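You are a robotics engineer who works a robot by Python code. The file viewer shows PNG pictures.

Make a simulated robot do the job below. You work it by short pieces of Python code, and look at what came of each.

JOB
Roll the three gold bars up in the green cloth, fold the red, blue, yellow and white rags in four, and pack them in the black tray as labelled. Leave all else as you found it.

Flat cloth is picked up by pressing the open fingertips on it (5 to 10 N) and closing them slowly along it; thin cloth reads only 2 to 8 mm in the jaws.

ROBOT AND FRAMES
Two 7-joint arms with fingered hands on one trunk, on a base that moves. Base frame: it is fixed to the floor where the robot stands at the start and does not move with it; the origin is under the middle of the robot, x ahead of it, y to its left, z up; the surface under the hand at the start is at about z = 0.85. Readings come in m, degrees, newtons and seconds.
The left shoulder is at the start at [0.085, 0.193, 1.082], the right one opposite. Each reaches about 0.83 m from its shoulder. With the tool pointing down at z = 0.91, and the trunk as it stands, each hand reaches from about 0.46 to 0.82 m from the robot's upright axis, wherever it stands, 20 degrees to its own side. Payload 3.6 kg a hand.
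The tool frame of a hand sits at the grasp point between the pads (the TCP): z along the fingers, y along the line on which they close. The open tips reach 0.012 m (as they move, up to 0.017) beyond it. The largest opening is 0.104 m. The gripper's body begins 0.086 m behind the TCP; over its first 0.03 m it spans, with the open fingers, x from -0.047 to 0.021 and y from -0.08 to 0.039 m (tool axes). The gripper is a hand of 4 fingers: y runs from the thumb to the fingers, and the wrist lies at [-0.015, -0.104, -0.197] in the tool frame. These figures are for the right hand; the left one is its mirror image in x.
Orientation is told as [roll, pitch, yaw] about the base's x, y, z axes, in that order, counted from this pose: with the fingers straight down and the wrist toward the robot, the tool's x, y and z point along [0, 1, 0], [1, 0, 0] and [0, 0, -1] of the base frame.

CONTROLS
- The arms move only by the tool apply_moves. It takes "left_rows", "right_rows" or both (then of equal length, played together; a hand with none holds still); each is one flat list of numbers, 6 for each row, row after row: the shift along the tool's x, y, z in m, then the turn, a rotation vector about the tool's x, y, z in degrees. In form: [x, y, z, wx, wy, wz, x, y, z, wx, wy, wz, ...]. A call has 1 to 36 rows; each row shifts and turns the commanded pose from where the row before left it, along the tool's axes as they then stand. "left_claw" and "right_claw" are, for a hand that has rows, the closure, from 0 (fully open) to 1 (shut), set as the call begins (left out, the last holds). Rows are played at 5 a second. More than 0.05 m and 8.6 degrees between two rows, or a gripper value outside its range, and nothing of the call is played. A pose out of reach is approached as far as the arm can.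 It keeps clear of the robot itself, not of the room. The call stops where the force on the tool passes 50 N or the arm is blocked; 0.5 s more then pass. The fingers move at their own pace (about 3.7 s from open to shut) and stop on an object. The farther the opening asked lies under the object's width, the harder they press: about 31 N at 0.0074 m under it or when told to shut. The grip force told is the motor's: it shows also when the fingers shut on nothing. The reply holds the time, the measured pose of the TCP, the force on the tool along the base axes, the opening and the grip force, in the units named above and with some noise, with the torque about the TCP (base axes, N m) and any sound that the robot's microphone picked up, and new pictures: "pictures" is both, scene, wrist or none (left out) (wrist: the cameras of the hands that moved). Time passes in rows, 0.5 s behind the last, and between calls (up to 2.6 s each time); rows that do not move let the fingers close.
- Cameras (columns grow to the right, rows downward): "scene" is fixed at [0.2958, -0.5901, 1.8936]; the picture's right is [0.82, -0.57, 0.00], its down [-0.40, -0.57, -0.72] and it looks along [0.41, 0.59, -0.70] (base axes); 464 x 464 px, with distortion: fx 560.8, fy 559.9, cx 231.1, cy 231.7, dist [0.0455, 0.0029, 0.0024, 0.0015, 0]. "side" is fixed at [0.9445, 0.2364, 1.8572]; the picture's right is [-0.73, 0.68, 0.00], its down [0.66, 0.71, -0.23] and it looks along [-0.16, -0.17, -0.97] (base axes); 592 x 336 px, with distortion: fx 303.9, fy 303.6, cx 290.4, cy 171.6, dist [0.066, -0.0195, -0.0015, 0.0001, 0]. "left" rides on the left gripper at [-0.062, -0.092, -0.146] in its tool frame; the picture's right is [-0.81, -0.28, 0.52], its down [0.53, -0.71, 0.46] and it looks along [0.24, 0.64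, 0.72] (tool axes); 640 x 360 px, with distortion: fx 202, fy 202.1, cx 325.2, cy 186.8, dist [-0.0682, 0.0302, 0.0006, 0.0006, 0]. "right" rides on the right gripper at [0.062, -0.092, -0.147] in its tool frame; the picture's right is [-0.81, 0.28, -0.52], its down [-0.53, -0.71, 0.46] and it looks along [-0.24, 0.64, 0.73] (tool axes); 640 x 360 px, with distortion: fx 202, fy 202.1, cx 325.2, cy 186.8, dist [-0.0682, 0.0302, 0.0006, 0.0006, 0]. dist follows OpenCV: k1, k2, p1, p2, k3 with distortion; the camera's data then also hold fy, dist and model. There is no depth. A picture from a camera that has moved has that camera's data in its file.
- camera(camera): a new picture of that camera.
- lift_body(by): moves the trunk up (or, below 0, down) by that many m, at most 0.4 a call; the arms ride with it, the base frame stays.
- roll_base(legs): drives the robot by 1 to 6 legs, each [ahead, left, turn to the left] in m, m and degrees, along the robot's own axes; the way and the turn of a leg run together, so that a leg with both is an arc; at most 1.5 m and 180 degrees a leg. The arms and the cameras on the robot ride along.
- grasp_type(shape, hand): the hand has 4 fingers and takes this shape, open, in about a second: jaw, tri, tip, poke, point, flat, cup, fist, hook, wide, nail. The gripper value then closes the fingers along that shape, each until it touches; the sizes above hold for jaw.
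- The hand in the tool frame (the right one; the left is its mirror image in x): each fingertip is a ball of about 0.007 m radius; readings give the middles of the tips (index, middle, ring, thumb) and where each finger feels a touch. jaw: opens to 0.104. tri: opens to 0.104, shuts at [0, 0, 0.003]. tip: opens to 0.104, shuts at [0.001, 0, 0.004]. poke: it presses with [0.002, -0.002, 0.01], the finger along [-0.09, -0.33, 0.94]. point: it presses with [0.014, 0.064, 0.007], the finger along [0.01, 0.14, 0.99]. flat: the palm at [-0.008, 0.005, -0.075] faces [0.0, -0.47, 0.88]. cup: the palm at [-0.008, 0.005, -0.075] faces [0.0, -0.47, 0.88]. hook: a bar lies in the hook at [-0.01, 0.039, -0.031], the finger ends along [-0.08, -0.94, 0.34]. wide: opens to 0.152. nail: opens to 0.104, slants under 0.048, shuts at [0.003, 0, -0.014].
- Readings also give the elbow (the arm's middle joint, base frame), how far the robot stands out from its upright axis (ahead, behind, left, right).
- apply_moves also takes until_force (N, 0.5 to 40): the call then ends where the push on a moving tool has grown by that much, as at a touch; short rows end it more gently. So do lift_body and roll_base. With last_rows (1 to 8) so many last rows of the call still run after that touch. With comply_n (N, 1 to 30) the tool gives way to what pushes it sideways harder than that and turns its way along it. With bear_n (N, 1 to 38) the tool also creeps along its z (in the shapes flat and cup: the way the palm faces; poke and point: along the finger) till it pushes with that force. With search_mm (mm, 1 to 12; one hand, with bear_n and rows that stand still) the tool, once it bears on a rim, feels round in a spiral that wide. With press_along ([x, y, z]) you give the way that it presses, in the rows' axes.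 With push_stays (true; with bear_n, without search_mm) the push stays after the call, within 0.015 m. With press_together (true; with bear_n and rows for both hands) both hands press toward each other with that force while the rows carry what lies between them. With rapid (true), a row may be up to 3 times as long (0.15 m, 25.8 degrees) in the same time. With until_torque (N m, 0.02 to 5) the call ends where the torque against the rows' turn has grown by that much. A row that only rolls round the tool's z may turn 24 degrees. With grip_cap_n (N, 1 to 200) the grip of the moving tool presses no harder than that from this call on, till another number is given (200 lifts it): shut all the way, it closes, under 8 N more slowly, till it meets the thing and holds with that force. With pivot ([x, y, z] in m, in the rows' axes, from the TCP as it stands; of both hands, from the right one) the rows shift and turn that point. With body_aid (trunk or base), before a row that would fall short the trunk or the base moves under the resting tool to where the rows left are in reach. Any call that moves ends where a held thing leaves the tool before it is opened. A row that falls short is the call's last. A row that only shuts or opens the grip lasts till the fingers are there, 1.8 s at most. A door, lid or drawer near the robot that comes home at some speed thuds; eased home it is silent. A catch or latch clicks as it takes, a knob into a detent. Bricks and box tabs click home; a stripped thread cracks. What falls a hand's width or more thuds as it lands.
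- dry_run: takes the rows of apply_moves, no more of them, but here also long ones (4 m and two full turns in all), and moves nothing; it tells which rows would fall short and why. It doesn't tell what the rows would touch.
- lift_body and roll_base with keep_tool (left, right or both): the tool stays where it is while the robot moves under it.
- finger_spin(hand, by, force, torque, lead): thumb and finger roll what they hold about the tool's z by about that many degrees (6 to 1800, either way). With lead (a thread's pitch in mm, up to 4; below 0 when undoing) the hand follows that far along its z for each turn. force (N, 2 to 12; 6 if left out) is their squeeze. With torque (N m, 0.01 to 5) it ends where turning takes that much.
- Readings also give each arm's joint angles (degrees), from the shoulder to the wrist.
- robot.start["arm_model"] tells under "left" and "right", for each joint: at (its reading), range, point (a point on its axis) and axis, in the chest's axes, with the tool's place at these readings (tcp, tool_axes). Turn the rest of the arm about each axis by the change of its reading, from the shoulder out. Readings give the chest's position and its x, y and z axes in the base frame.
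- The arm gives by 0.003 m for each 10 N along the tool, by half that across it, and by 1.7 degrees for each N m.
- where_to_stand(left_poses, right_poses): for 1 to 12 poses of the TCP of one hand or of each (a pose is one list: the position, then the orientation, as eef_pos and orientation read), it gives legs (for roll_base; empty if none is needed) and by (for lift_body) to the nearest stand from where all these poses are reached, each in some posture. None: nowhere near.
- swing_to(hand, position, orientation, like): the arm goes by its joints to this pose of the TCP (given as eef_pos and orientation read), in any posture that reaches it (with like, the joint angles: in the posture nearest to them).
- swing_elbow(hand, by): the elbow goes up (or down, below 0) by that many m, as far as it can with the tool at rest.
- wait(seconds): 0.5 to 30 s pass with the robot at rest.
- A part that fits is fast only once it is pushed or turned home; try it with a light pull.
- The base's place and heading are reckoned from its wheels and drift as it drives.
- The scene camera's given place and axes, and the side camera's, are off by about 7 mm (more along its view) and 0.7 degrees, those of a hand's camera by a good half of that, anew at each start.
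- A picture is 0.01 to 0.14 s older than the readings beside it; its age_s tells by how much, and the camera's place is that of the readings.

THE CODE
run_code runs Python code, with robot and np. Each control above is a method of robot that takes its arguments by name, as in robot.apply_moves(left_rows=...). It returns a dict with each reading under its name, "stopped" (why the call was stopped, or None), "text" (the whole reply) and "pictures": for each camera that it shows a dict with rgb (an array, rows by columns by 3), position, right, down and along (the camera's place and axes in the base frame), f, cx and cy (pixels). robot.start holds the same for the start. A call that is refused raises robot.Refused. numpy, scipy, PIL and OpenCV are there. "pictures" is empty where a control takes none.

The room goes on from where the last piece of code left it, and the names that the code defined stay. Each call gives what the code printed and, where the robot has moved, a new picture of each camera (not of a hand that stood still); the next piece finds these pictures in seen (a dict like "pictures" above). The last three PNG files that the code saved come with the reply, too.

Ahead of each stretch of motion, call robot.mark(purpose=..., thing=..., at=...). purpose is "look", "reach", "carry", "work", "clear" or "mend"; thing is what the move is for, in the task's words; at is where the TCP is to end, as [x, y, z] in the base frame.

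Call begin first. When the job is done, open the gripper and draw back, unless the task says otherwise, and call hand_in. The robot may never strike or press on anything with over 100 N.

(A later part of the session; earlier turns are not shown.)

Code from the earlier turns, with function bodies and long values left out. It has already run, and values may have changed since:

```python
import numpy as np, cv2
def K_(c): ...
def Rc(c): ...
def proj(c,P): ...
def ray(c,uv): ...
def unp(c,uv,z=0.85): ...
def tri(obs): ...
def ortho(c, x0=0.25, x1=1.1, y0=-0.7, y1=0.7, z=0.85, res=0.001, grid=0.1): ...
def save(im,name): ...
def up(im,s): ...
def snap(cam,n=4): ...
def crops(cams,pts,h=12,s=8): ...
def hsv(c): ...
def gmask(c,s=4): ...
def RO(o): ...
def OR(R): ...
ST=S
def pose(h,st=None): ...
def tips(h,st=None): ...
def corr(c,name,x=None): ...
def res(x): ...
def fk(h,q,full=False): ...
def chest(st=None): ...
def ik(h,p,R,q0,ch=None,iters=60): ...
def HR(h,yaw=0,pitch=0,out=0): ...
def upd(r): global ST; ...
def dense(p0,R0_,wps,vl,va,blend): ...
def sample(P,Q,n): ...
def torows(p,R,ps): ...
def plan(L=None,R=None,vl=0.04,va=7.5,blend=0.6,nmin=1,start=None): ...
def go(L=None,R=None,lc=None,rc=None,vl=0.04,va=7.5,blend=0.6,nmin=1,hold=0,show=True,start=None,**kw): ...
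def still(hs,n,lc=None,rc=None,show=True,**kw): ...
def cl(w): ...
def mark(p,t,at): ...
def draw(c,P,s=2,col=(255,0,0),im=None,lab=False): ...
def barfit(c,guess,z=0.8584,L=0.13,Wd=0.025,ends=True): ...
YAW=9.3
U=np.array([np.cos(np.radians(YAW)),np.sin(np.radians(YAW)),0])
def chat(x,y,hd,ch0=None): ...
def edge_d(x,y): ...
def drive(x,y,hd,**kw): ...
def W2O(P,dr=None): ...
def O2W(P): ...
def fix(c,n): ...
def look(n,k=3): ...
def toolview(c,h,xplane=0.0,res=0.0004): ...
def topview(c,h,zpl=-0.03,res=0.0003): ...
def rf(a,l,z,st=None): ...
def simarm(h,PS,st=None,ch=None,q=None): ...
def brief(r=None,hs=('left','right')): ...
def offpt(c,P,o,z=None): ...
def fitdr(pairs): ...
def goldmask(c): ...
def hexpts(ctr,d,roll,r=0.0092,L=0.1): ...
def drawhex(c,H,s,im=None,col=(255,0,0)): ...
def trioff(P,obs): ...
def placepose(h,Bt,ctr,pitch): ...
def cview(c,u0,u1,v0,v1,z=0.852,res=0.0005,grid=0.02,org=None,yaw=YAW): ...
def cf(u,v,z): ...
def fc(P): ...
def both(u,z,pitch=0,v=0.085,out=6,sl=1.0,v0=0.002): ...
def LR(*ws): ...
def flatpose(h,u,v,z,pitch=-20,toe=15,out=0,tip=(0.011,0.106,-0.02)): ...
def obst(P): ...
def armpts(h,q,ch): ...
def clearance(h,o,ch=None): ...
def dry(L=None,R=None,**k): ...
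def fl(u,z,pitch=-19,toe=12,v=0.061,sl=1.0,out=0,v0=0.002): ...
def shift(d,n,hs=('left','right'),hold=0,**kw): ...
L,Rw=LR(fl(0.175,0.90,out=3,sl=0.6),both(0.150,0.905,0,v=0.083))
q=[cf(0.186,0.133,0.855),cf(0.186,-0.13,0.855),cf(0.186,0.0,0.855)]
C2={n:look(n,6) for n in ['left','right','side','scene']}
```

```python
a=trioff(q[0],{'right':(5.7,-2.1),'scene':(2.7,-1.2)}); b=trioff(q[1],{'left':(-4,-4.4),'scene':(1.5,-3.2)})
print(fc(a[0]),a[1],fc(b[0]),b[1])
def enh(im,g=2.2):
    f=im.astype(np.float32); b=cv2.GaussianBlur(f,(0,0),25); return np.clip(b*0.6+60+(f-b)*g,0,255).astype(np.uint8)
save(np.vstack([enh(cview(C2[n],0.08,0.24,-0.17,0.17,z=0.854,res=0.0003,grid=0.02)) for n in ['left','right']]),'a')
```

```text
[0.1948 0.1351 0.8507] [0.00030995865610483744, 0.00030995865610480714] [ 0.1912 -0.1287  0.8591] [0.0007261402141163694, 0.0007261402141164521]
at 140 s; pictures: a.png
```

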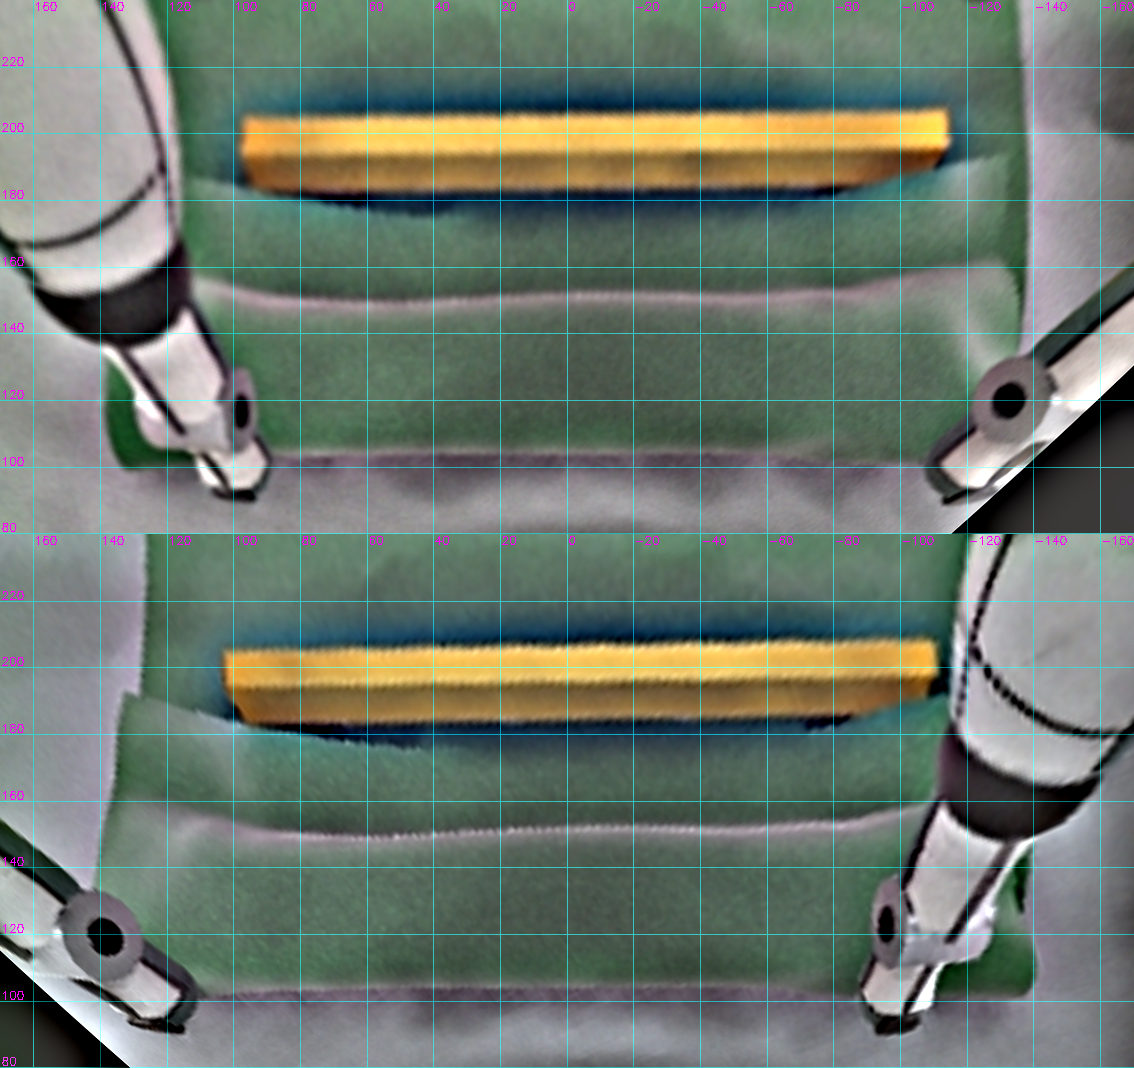

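```python
mark('mend','corners of the flap, to bring it over the front bar',cf(0.162,0.118,0.864))
upd(robot.grasp_type(shape='tip',hand='left')); r=upd(robot.grasp_type(shape='tip',hand='right'))
RL=HR('left',YAW,-1,0); RR=HR('right',YAW,-1,0)
L=[(cf(0.163,0.117,0.895),RL),(cf(0.163,0.117,0.876),RL)]; Rw=[(cf(0.163,-0.1185,0.895),RR),(cf(0.163,-0.1185,0.876),RR)]
if dry(L=L,R=Rw): r=go(L=L,R=Rw,lc=cl(0.026),rc=cl(0.026),nmin=15)
print(fc(tips('left')),fc(tips('right')))
C2={n:look(n) for n in ['left','right']}
save(up(C2['right']['rgb'][40:320,0:440],3),'a');save(up(C2['left']['rgb'][40:320,200:640],3),'b')
```

```text
5 rows: every row is in reach
   left low elbow [0.257 0.4   0.983] end q [ 79.  29. -49. 100.  28. -85.  47.] err 0.0002 clear (np.float64(0.097), 'fore', 'table', 4)
   right low elbow [ 0.37  -0.263  1.003] end q [ 83.  34. -55. 101.  32. -83.  51.] err 0.0002 clear (np.float64(0.061), 'bulb', 'tray', 4)
   arm to arm (np.float64(0.023), 'cam', 'cam', 0)
t 147.3 stopped: None
  left [0.5877 0.2389 0.8762] [-0.2 -1.1  8.8] F [0.1, 0.1, 0.3] w 0.0248 g 0.1 elb [0.256, 0.4, 0.982]
  right [0.6259 0.0066 0.8759] [ 0.3 -1.3  9.4] F [-0.2, 0.0, -0.1] w 0.0223 g 0.1 elb [0.369, -0.264, 1.002]
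[[0.184  0.1176 0.8724]
 [0.1597 0.1264 0.9235]
 [0.1558 0.1429 0.931 ]
 [0.142  0.1177 0.8717]] [[ 0.1831 -0.1177  0.8731]
 [ 0.1582 -0.1276  0.9231]
 [ 0.1551 -0.1434  0.9305]
 [ 0.1427 -0.118   0.8718]]
at 147 s; pictures: scene, right, left, side, a.png, b.png
```

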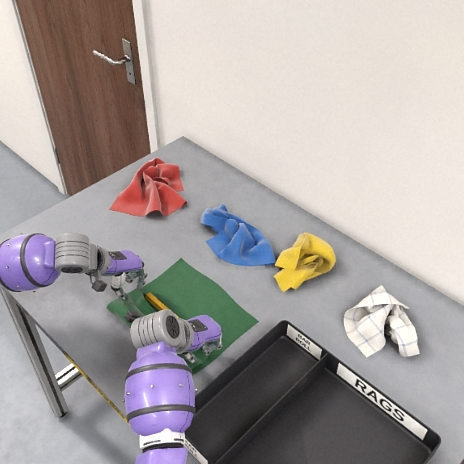

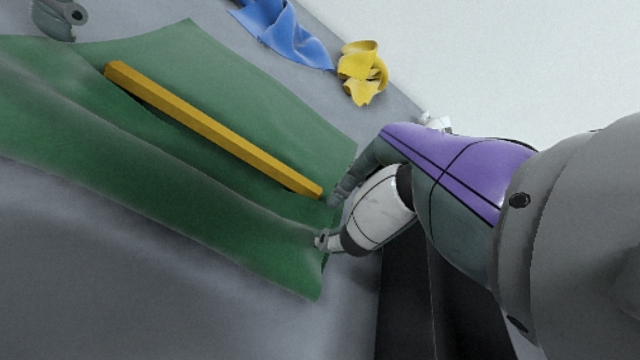

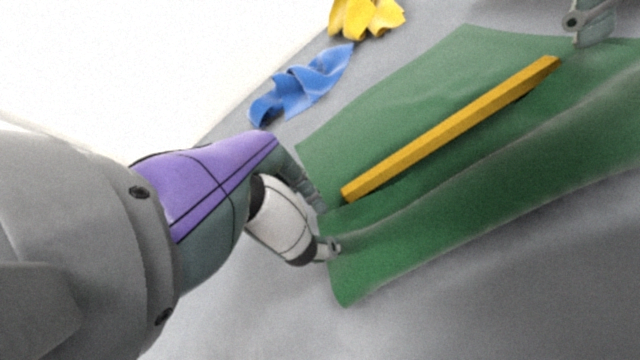

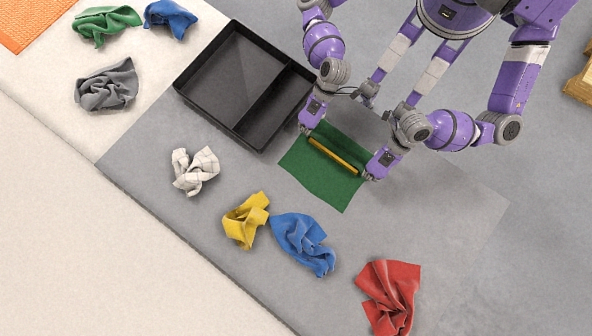

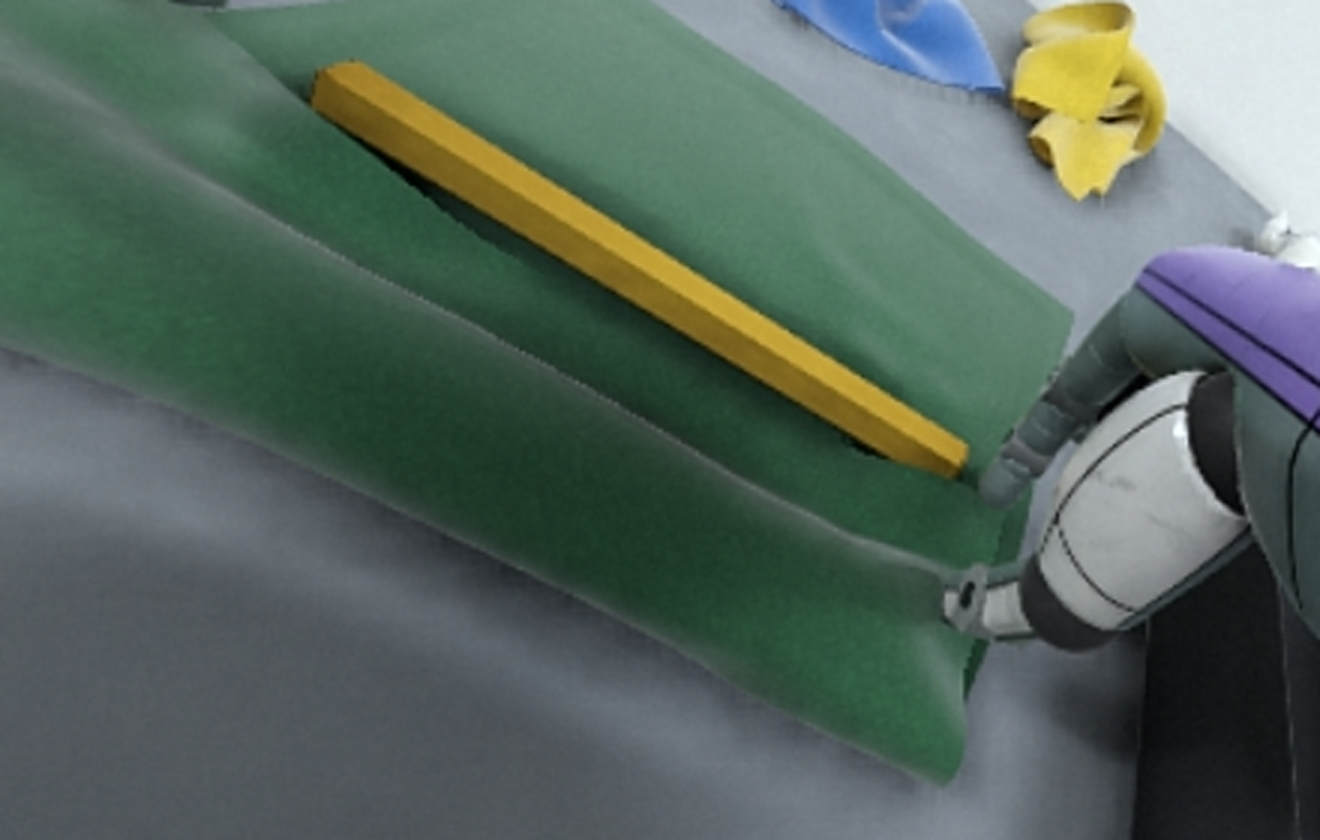

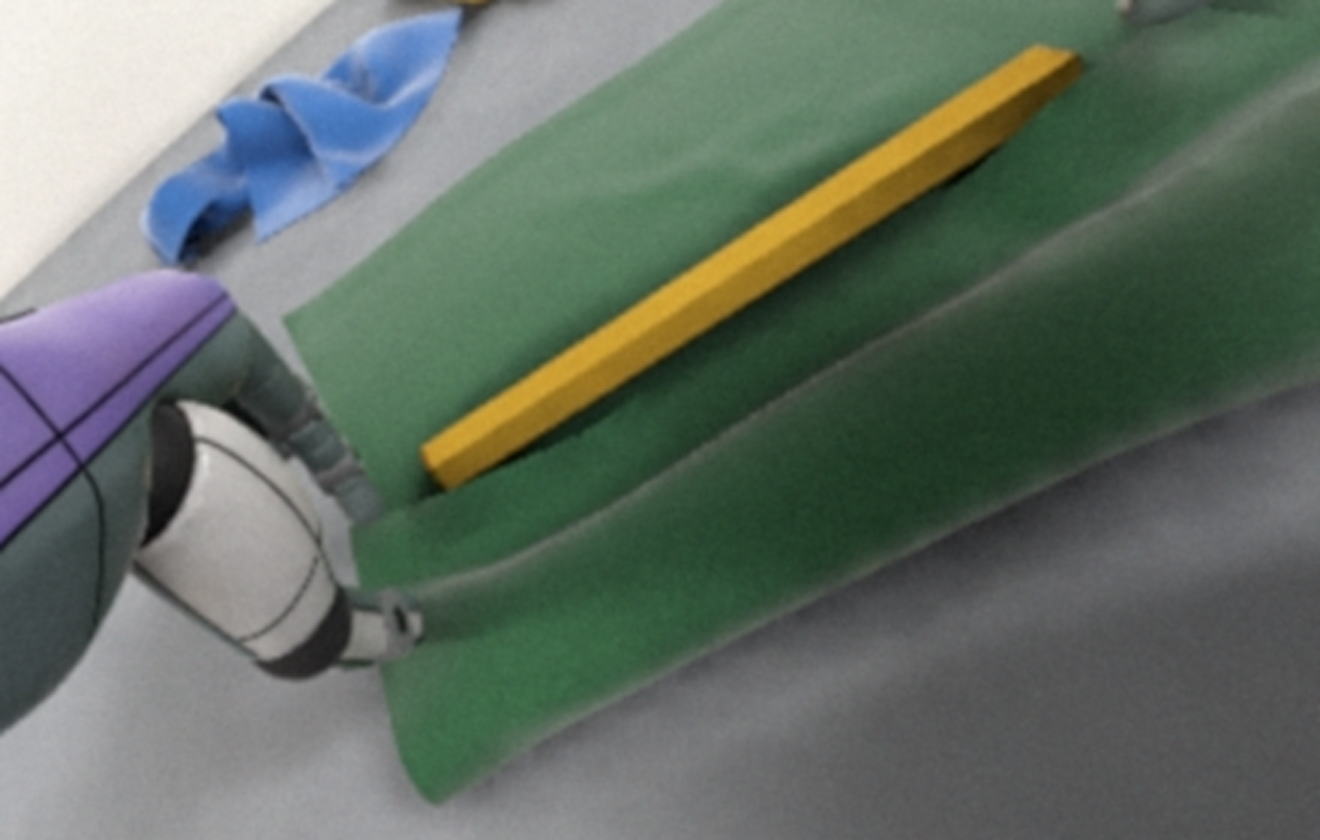

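```python
RL=HR('left',YAW,2.5,0); RR=HR('right',YAW,3,0)
r=go(L=[(cf(0.163,0.117,0.866),RL)],R=[(cf(0.1635,-0.1185,0.866),RR)],vl=0.004,va=1.5,blend=0.2,show=False)
r=still(['left','right'],6,bear_n=1.5); print(fc(tips('left'))[[0,3]],fc(tips('right'))[[0,3]])
C2={n:look(n) for n in ['left','right']}
save(np.hstack([up(C2['left']['rgb'][150:300,260:420],4),up(C2['right']['rgb'][150:300,230:390],4)]),'a')
```

```text
t 150.2 stopped: None
  left [0.5872 0.2382 0.865 ] [0.  2.2 9.5] F [-0.5, 0.2, 1.7] w 0.026 g 0.1 elb [0.261, 0.394, 0.982]
  right [0.6256 0.006  0.8636] [-0.2  2.8  9. ] F [-0.2, 0.5, 0.7] w 0.0255 g 0.0 elb [0.373, -0.255, 1.001]
     left_mean force : [-0.34, 0.13, 1.18]
     right_mean force : [-0.22, 0.19, 0.6]
[[0.1831 0.1173 0.86  ]
 [0.1411 0.1168 0.8617]] [[ 0.1825 -0.1185  0.8595]
 [ 0.1421 -0.1184  0.861 ]]
at 150 s; pictures: scene, right, left, side, a.png
```

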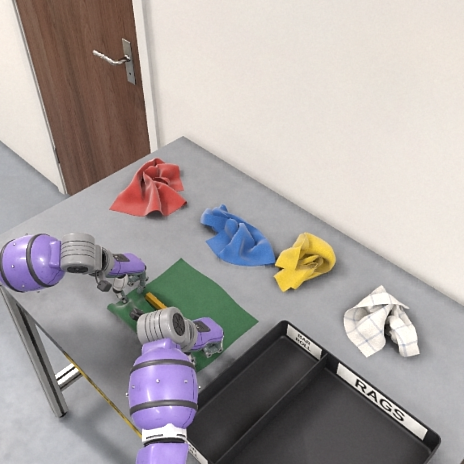

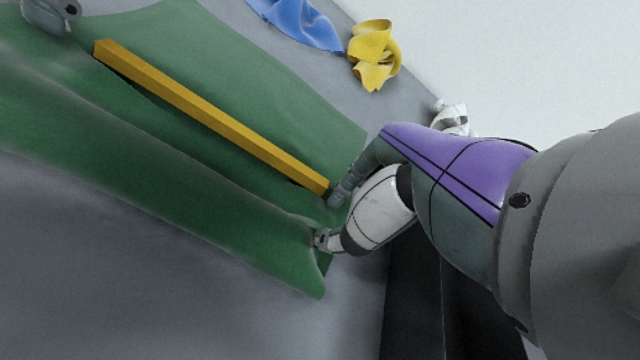

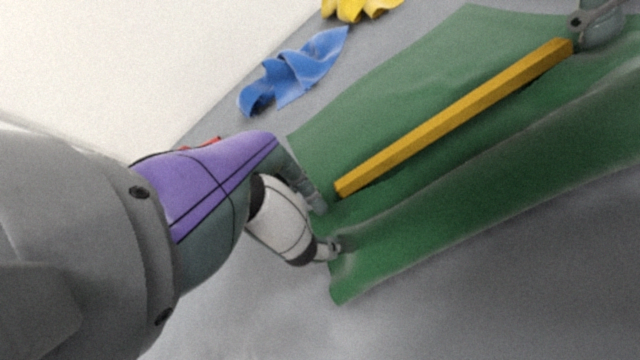

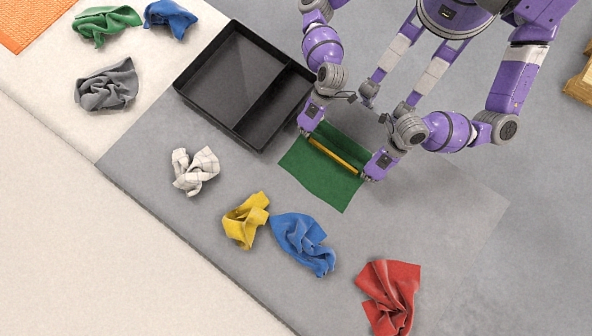

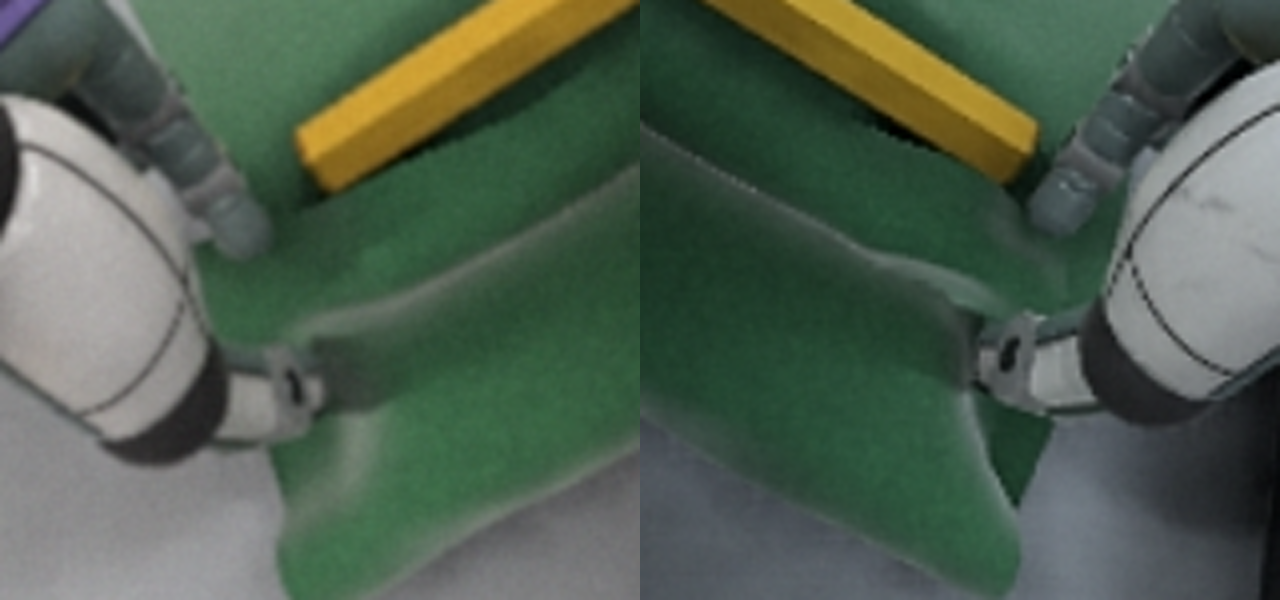

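```python
r=shift(-0.011*U,5,hold=3,left_claw=1.0,right_claw=1.0,bear_n=1.5,grip_cap_n=12)
L=[(cf(0.156,0.117,0.882),HR('left',YAW,5,0))]; Rw=[(cf(0.156,-0.1185,0.882),HR('right',YAW,5,0))]
r=go(L=L,R=Rw,vl=0.008,blend=0.3)
C2={n:look(n) for n in ['left','right','scene']}
save(up(C2['right']['rgb'][0:320,0:440],3),'a');save(up(C2['left']['rgb'][0:320,200:640],3),'b')
```

```text
t 152.3 stopped: None
  left [0.5762 0.236  0.8639] [0.  2.2 9.5] F [0.4, -0.2, 0.7] w 0.0 g 11.9 elb [0.255, 0.397, 0.978]
  right [0.6151 0.0042 0.8639] [-0.2  2.8  9. ] F [-0.1, 0.1, 0.0] w 0.0 g 12.1 elb [0.369, -0.26, 0.999]
     left_mean force : [0.05, 0.27, 0.92]
     right_mean force : [0.06, 0.08, 0.65]
t 153.7 stopped: None
  left [0.5804 0.2378 0.8819] [0.1 4.9 9.5] F [-0.3, 0.3, 0.2] w 0.0 g 3.2 elb [0.268, 0.393, 0.99]
  right [0.6189 0.0052 0.8818] [-0.1  5.4  9.4] F [-0.4, -0.1, 0.0] w 0.0 g 3.4 elb [0.378, -0.253, 1.01]
at 154 s; pictures: scene, right, left, side, a.png, b.png
```

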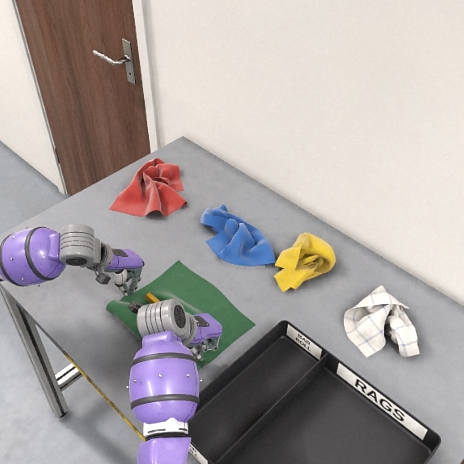

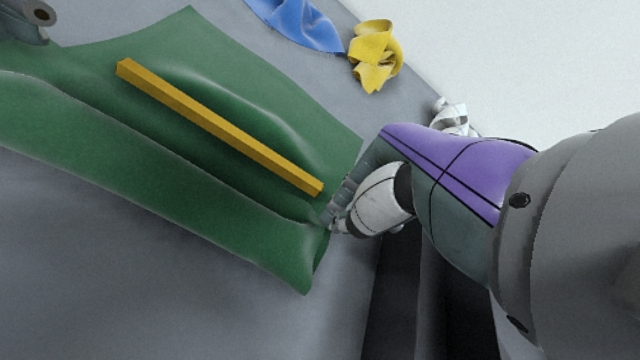

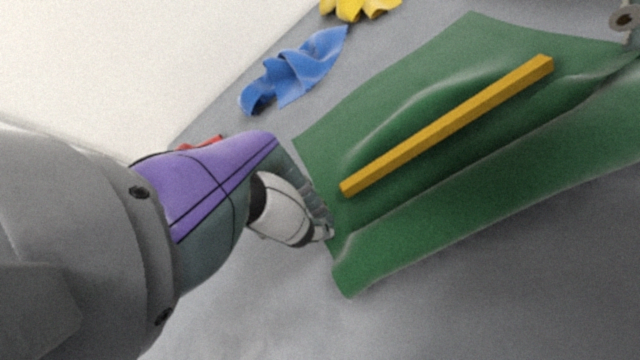

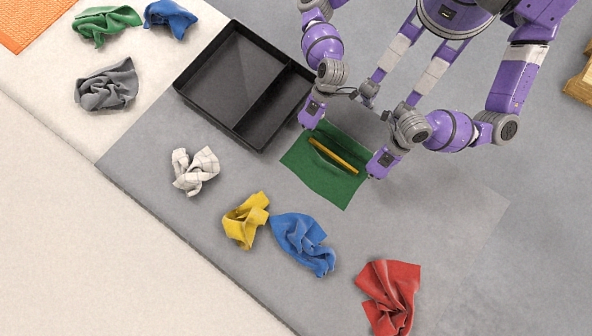

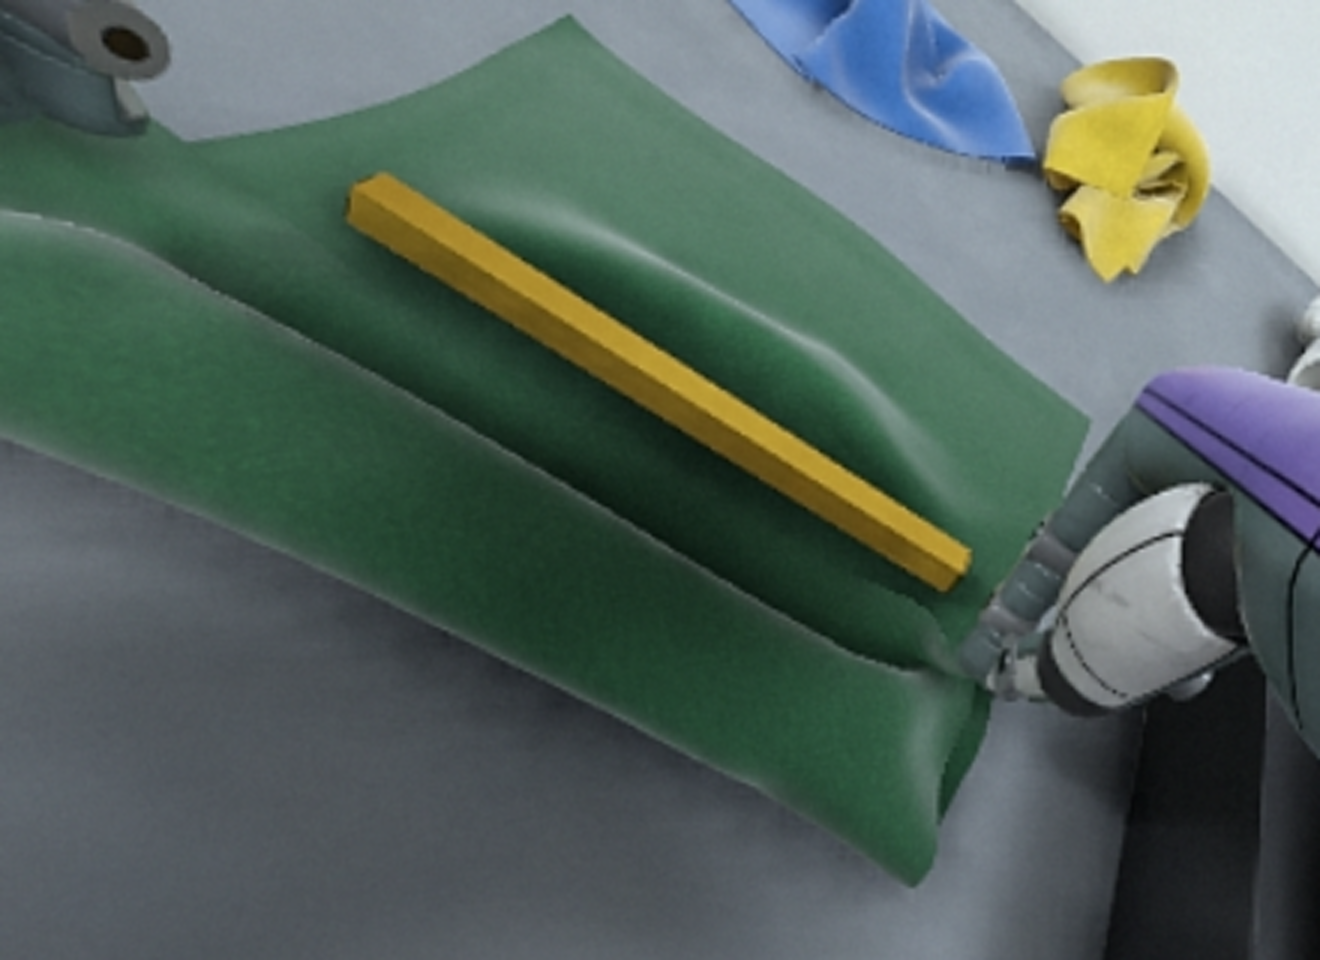

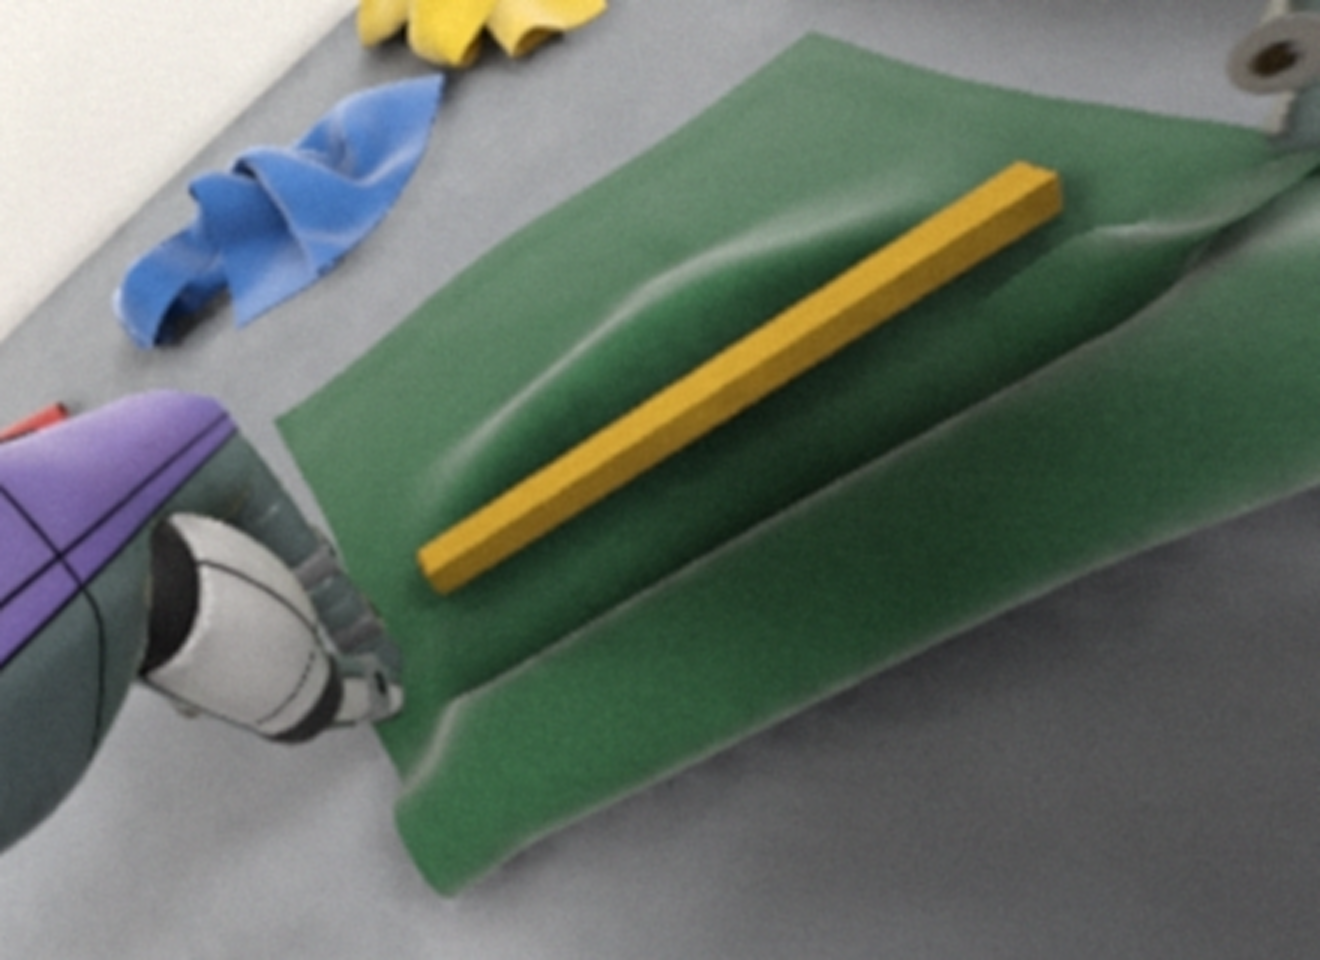

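```python
C2={n:look(n,5) for n in ['left','right','scene','side']}
q=[pose('left')[0],pose('right')[0]]
im=crops(C2,q,h=45,s=5); save(np.hstack([im[:900],im[900:]]),'a'); print(ST['left_fingertips'],ST['right_fingertips'])
```

```text
[[-0.002, 0.0045, 0.004], [0.0093, -0.0034, -0.0531], [0.0247, -0.0065, -0.0609], [0.002, -0.0046, 0.0033]] [[0.0023, -0.0019, 0.002], [-0.0096, -0.0027, -0.0572], [-0.0245, -0.0041, -0.0641], [-0.0073, -0.0007, 0.0011]]
at 154 s; pictures: a.png
```

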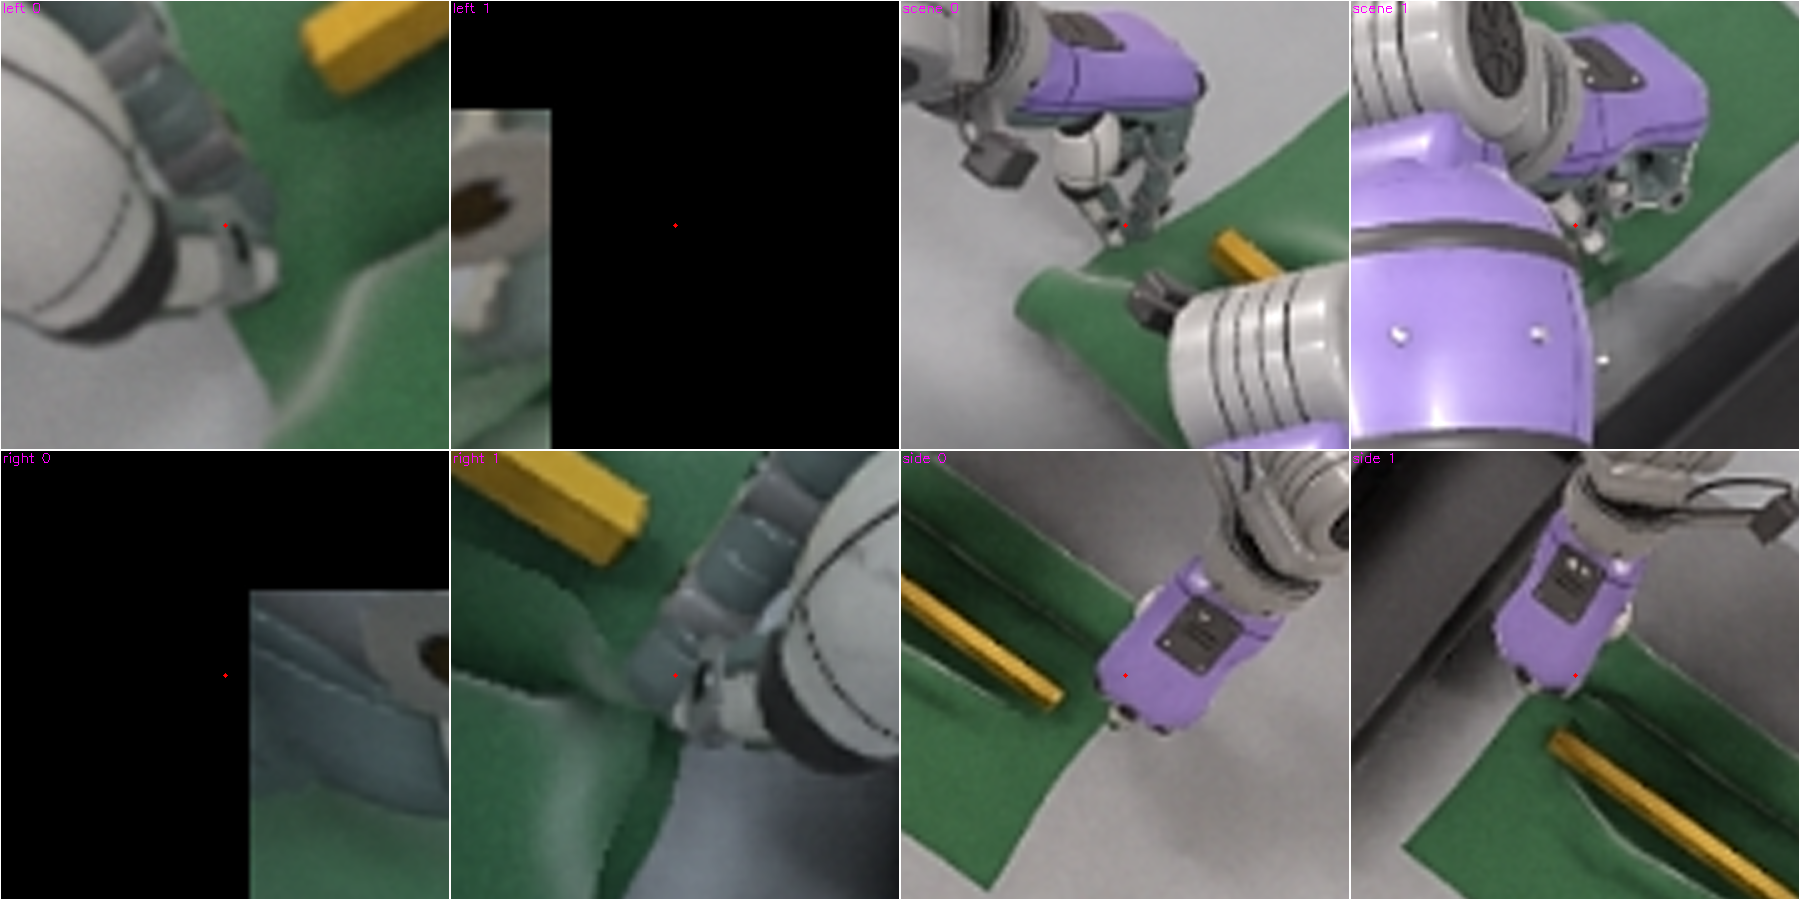

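```python
r=still(['left','right'],1,lc=cl(0.02),rc=cl(0.02),show=False)
RL=HR('left',YAW-90,-1,0); RR=HR('right',YAW+90,-1,0)
L=[(cf(0.156,0.12,0.905),HR('left',YAW,5,0),0.6),(cf(0.142,0.085,0.93),RL)]; Rw=[(cf(0.156,-0.1185,0.905),HR('right',YAW,5,0),0.6),(cf(0.142,-0.085,0.93),RR)]
dry(L=L+[(cf(0.142,0.058,0.88),RL),(cf(0.17,0.058,0.94),RL),(cf(0.245,0.058,0.89),RL)],R=Rw+[(cf(0.142,-0.062,0.88),RR),(cf(0.17,-0.062,0.94),RR),(cf(0.245,-0.062,0.89),RR)])
C2={n:look(n) for n in ['left','right']}
save(up(C2['right']['rgb'][0:320,0:440],3),'a')
```

```text
22 rows: left hand would fall short: row 20, 21 (row 20: the arm is stretched; short by 0.011 m and 0.0 degrees; the last pose is in reach with the trunk moved by -0.2 m; with body_aid the robot looks for a place from which the rows are in reach)
right hand would fall short: row 20, 21 (row 20: the arm is stretched; short by 0.005 m and 0.0 degrees; the last pose is in reach with the trunk moved by -0.15 m; with body_aid the robot looks for a place from which the rows are in reach)
   left low elbow [0.268 0.393 0.99 ] end q [107.   3. -48.  19.  83. -83. -82.] err 0.0214 clear (np.float64(0.107), 'fore', 'table', 0)
   right low elbow [ 0.379 -0.252  1.01 ] end q [108.   6. -53.  19.  89. -83. -83.] err 0.0188 clear (np.float64(0.071), 'bulb', 'tray', 0)
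   arm to arm (np.float64(0.059), 'cam', 'cam', 0)
at 155 s; pictures: scene, right, left, side, a.png
```

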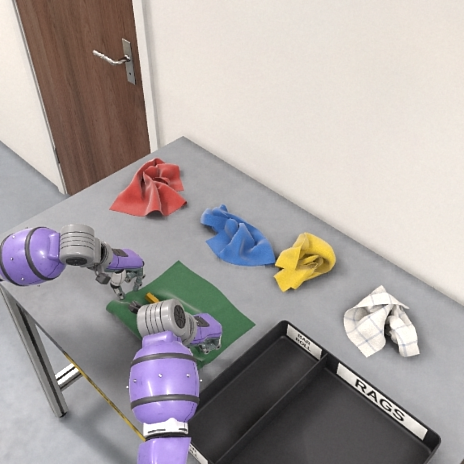

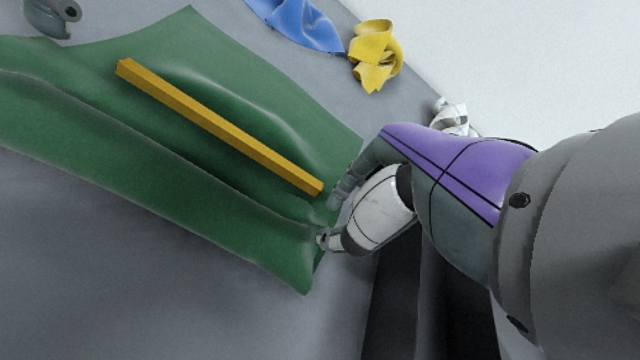

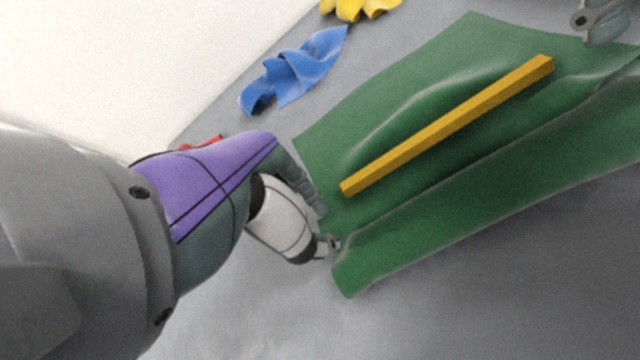

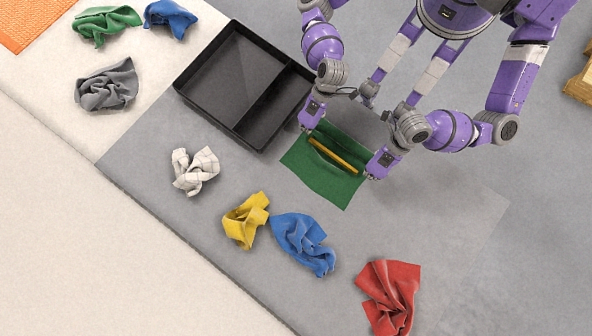

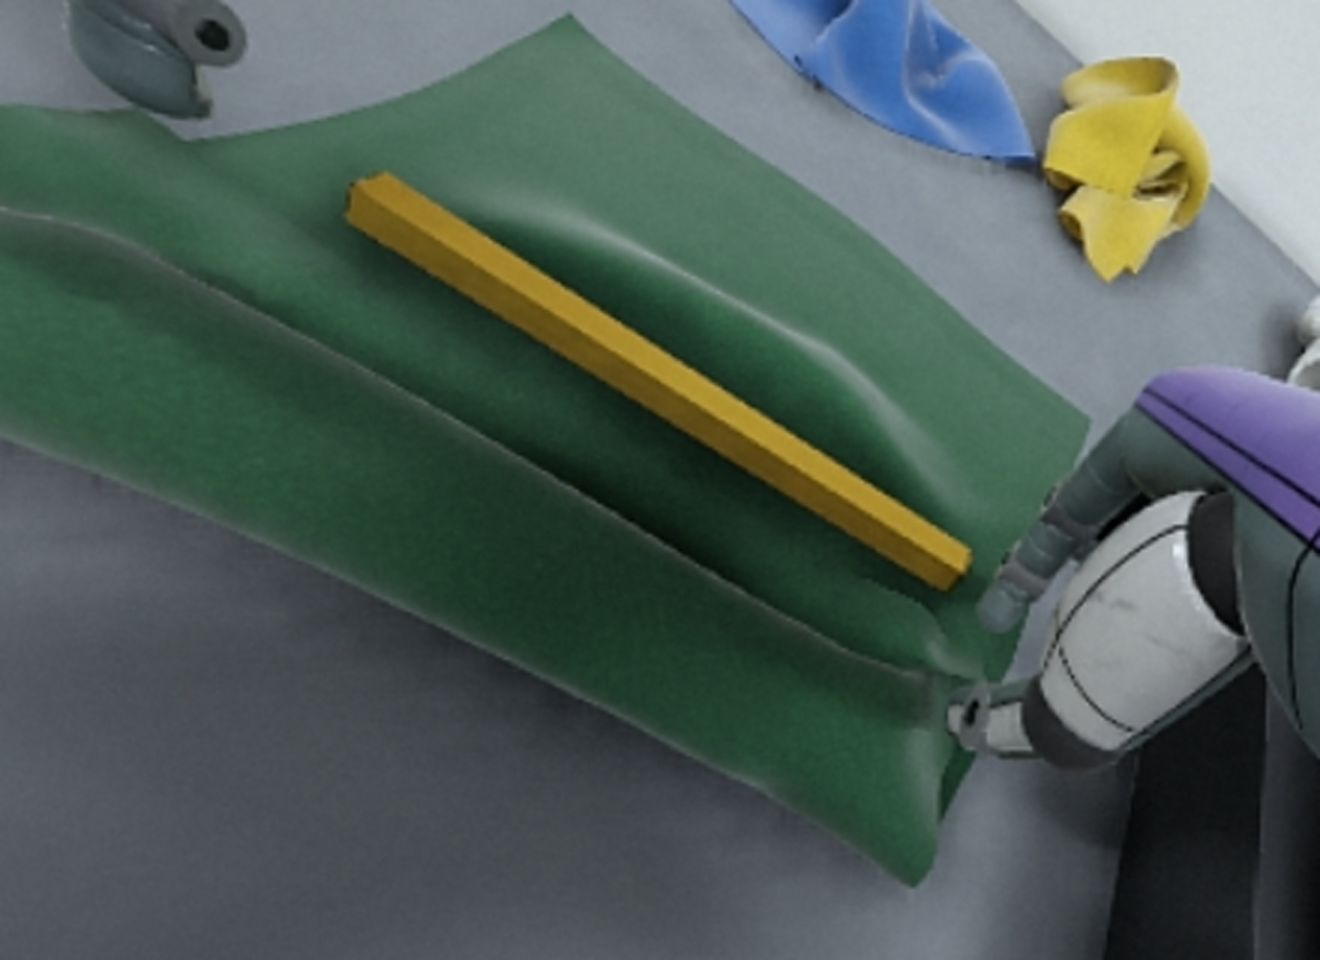

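```python
mark('mend','flap of the green cloth, on the middle bar',cf(0.142,0.06,0.88))
L=[(cf(0.152,0.12,0.905),HR('left',YAW,5,0),0.6),(cf(0.092,0.09,0.93),RL)]; Rw=[(cf(0.152,-0.1185,0.905),HR('right',YAW,5,0),0.6),(cf(0.092,-0.09,0.93),RR)]
if dry(L=L,R=Rw):
    r=go(L=L,R=Rw)
    x,y,hd=ST['robot x, y, heading']; r=drive(x+0.05*U[0],y+0.05*U[1],hd)
C2={n:look(n,4) for n in ['left','right','scene','side']}
save(np.vstack([enh(cview(C2[n],0.08,0.24,-0.17,0.17,z=0.868,res=0.0003,grid=0.02),1.8) for n in ['left','right']]),'a')
save(np.vstack([enh(cview(C2[n],0.08,0.24,-0.17,0.17,z=0.868,res=0.0003,grid=0.02),1.8) for n in ['side','scene']]),'b')
```

```text
16 rows: every row is in reach
   left low elbow [0.268 0.393 0.99 ] end q [ 87.  31. -43.  88.  88. -89. -46.] err 0.0001 clear (np.float64(0.107), 'fore', 'table', 0)
   right low elbow [ 0.379 -0.253  1.01 ] end q [ 90.  36. -48.  89.  92. -85. -46.] err 0.0001 clear (np.float64(0.071), 'bulb', 'tray', 0)
   arm to arm (np.float64(0.059), 'cam', 'cam', 0)
t 158.9 stopped: None
  left [0.5215 0.2005 0.9306] [ -0.3  -1.  -80.9] F [-0.2, 0.4, 0.5] w 0.0205 g 0.0 elb [0.272, 0.412, 1.018]
  right [0.5501 0.023  0.9301] [-0.4 -0.8 99.1] F [0.1, -0.1, 0.0] w 0.0228 g 0.0 elb [0.382, -0.27, 1.034]
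t 160.4 stopped: None
  left [0.5698 0.2106 0.9307] [ -0.3  -1.  -80.7] F [-0.1, 0.2, 0.1] w 0.0205 g 0.2 elb [0.32, 0.421, 1.018]
  right [0.5988 0.0328 0.9303] [-0.4 -0.8 99.2] F [-0.3, -0.1, 0.2] w 0.0228 g 0.0 elb [0.432, -0.261, 1.034]
[0.0615, 0.0378, 10.0] [0.1176, 0.0469, 1.1617]
at 160 s; pictures: scene, right, left, side, a.png, b.png
```

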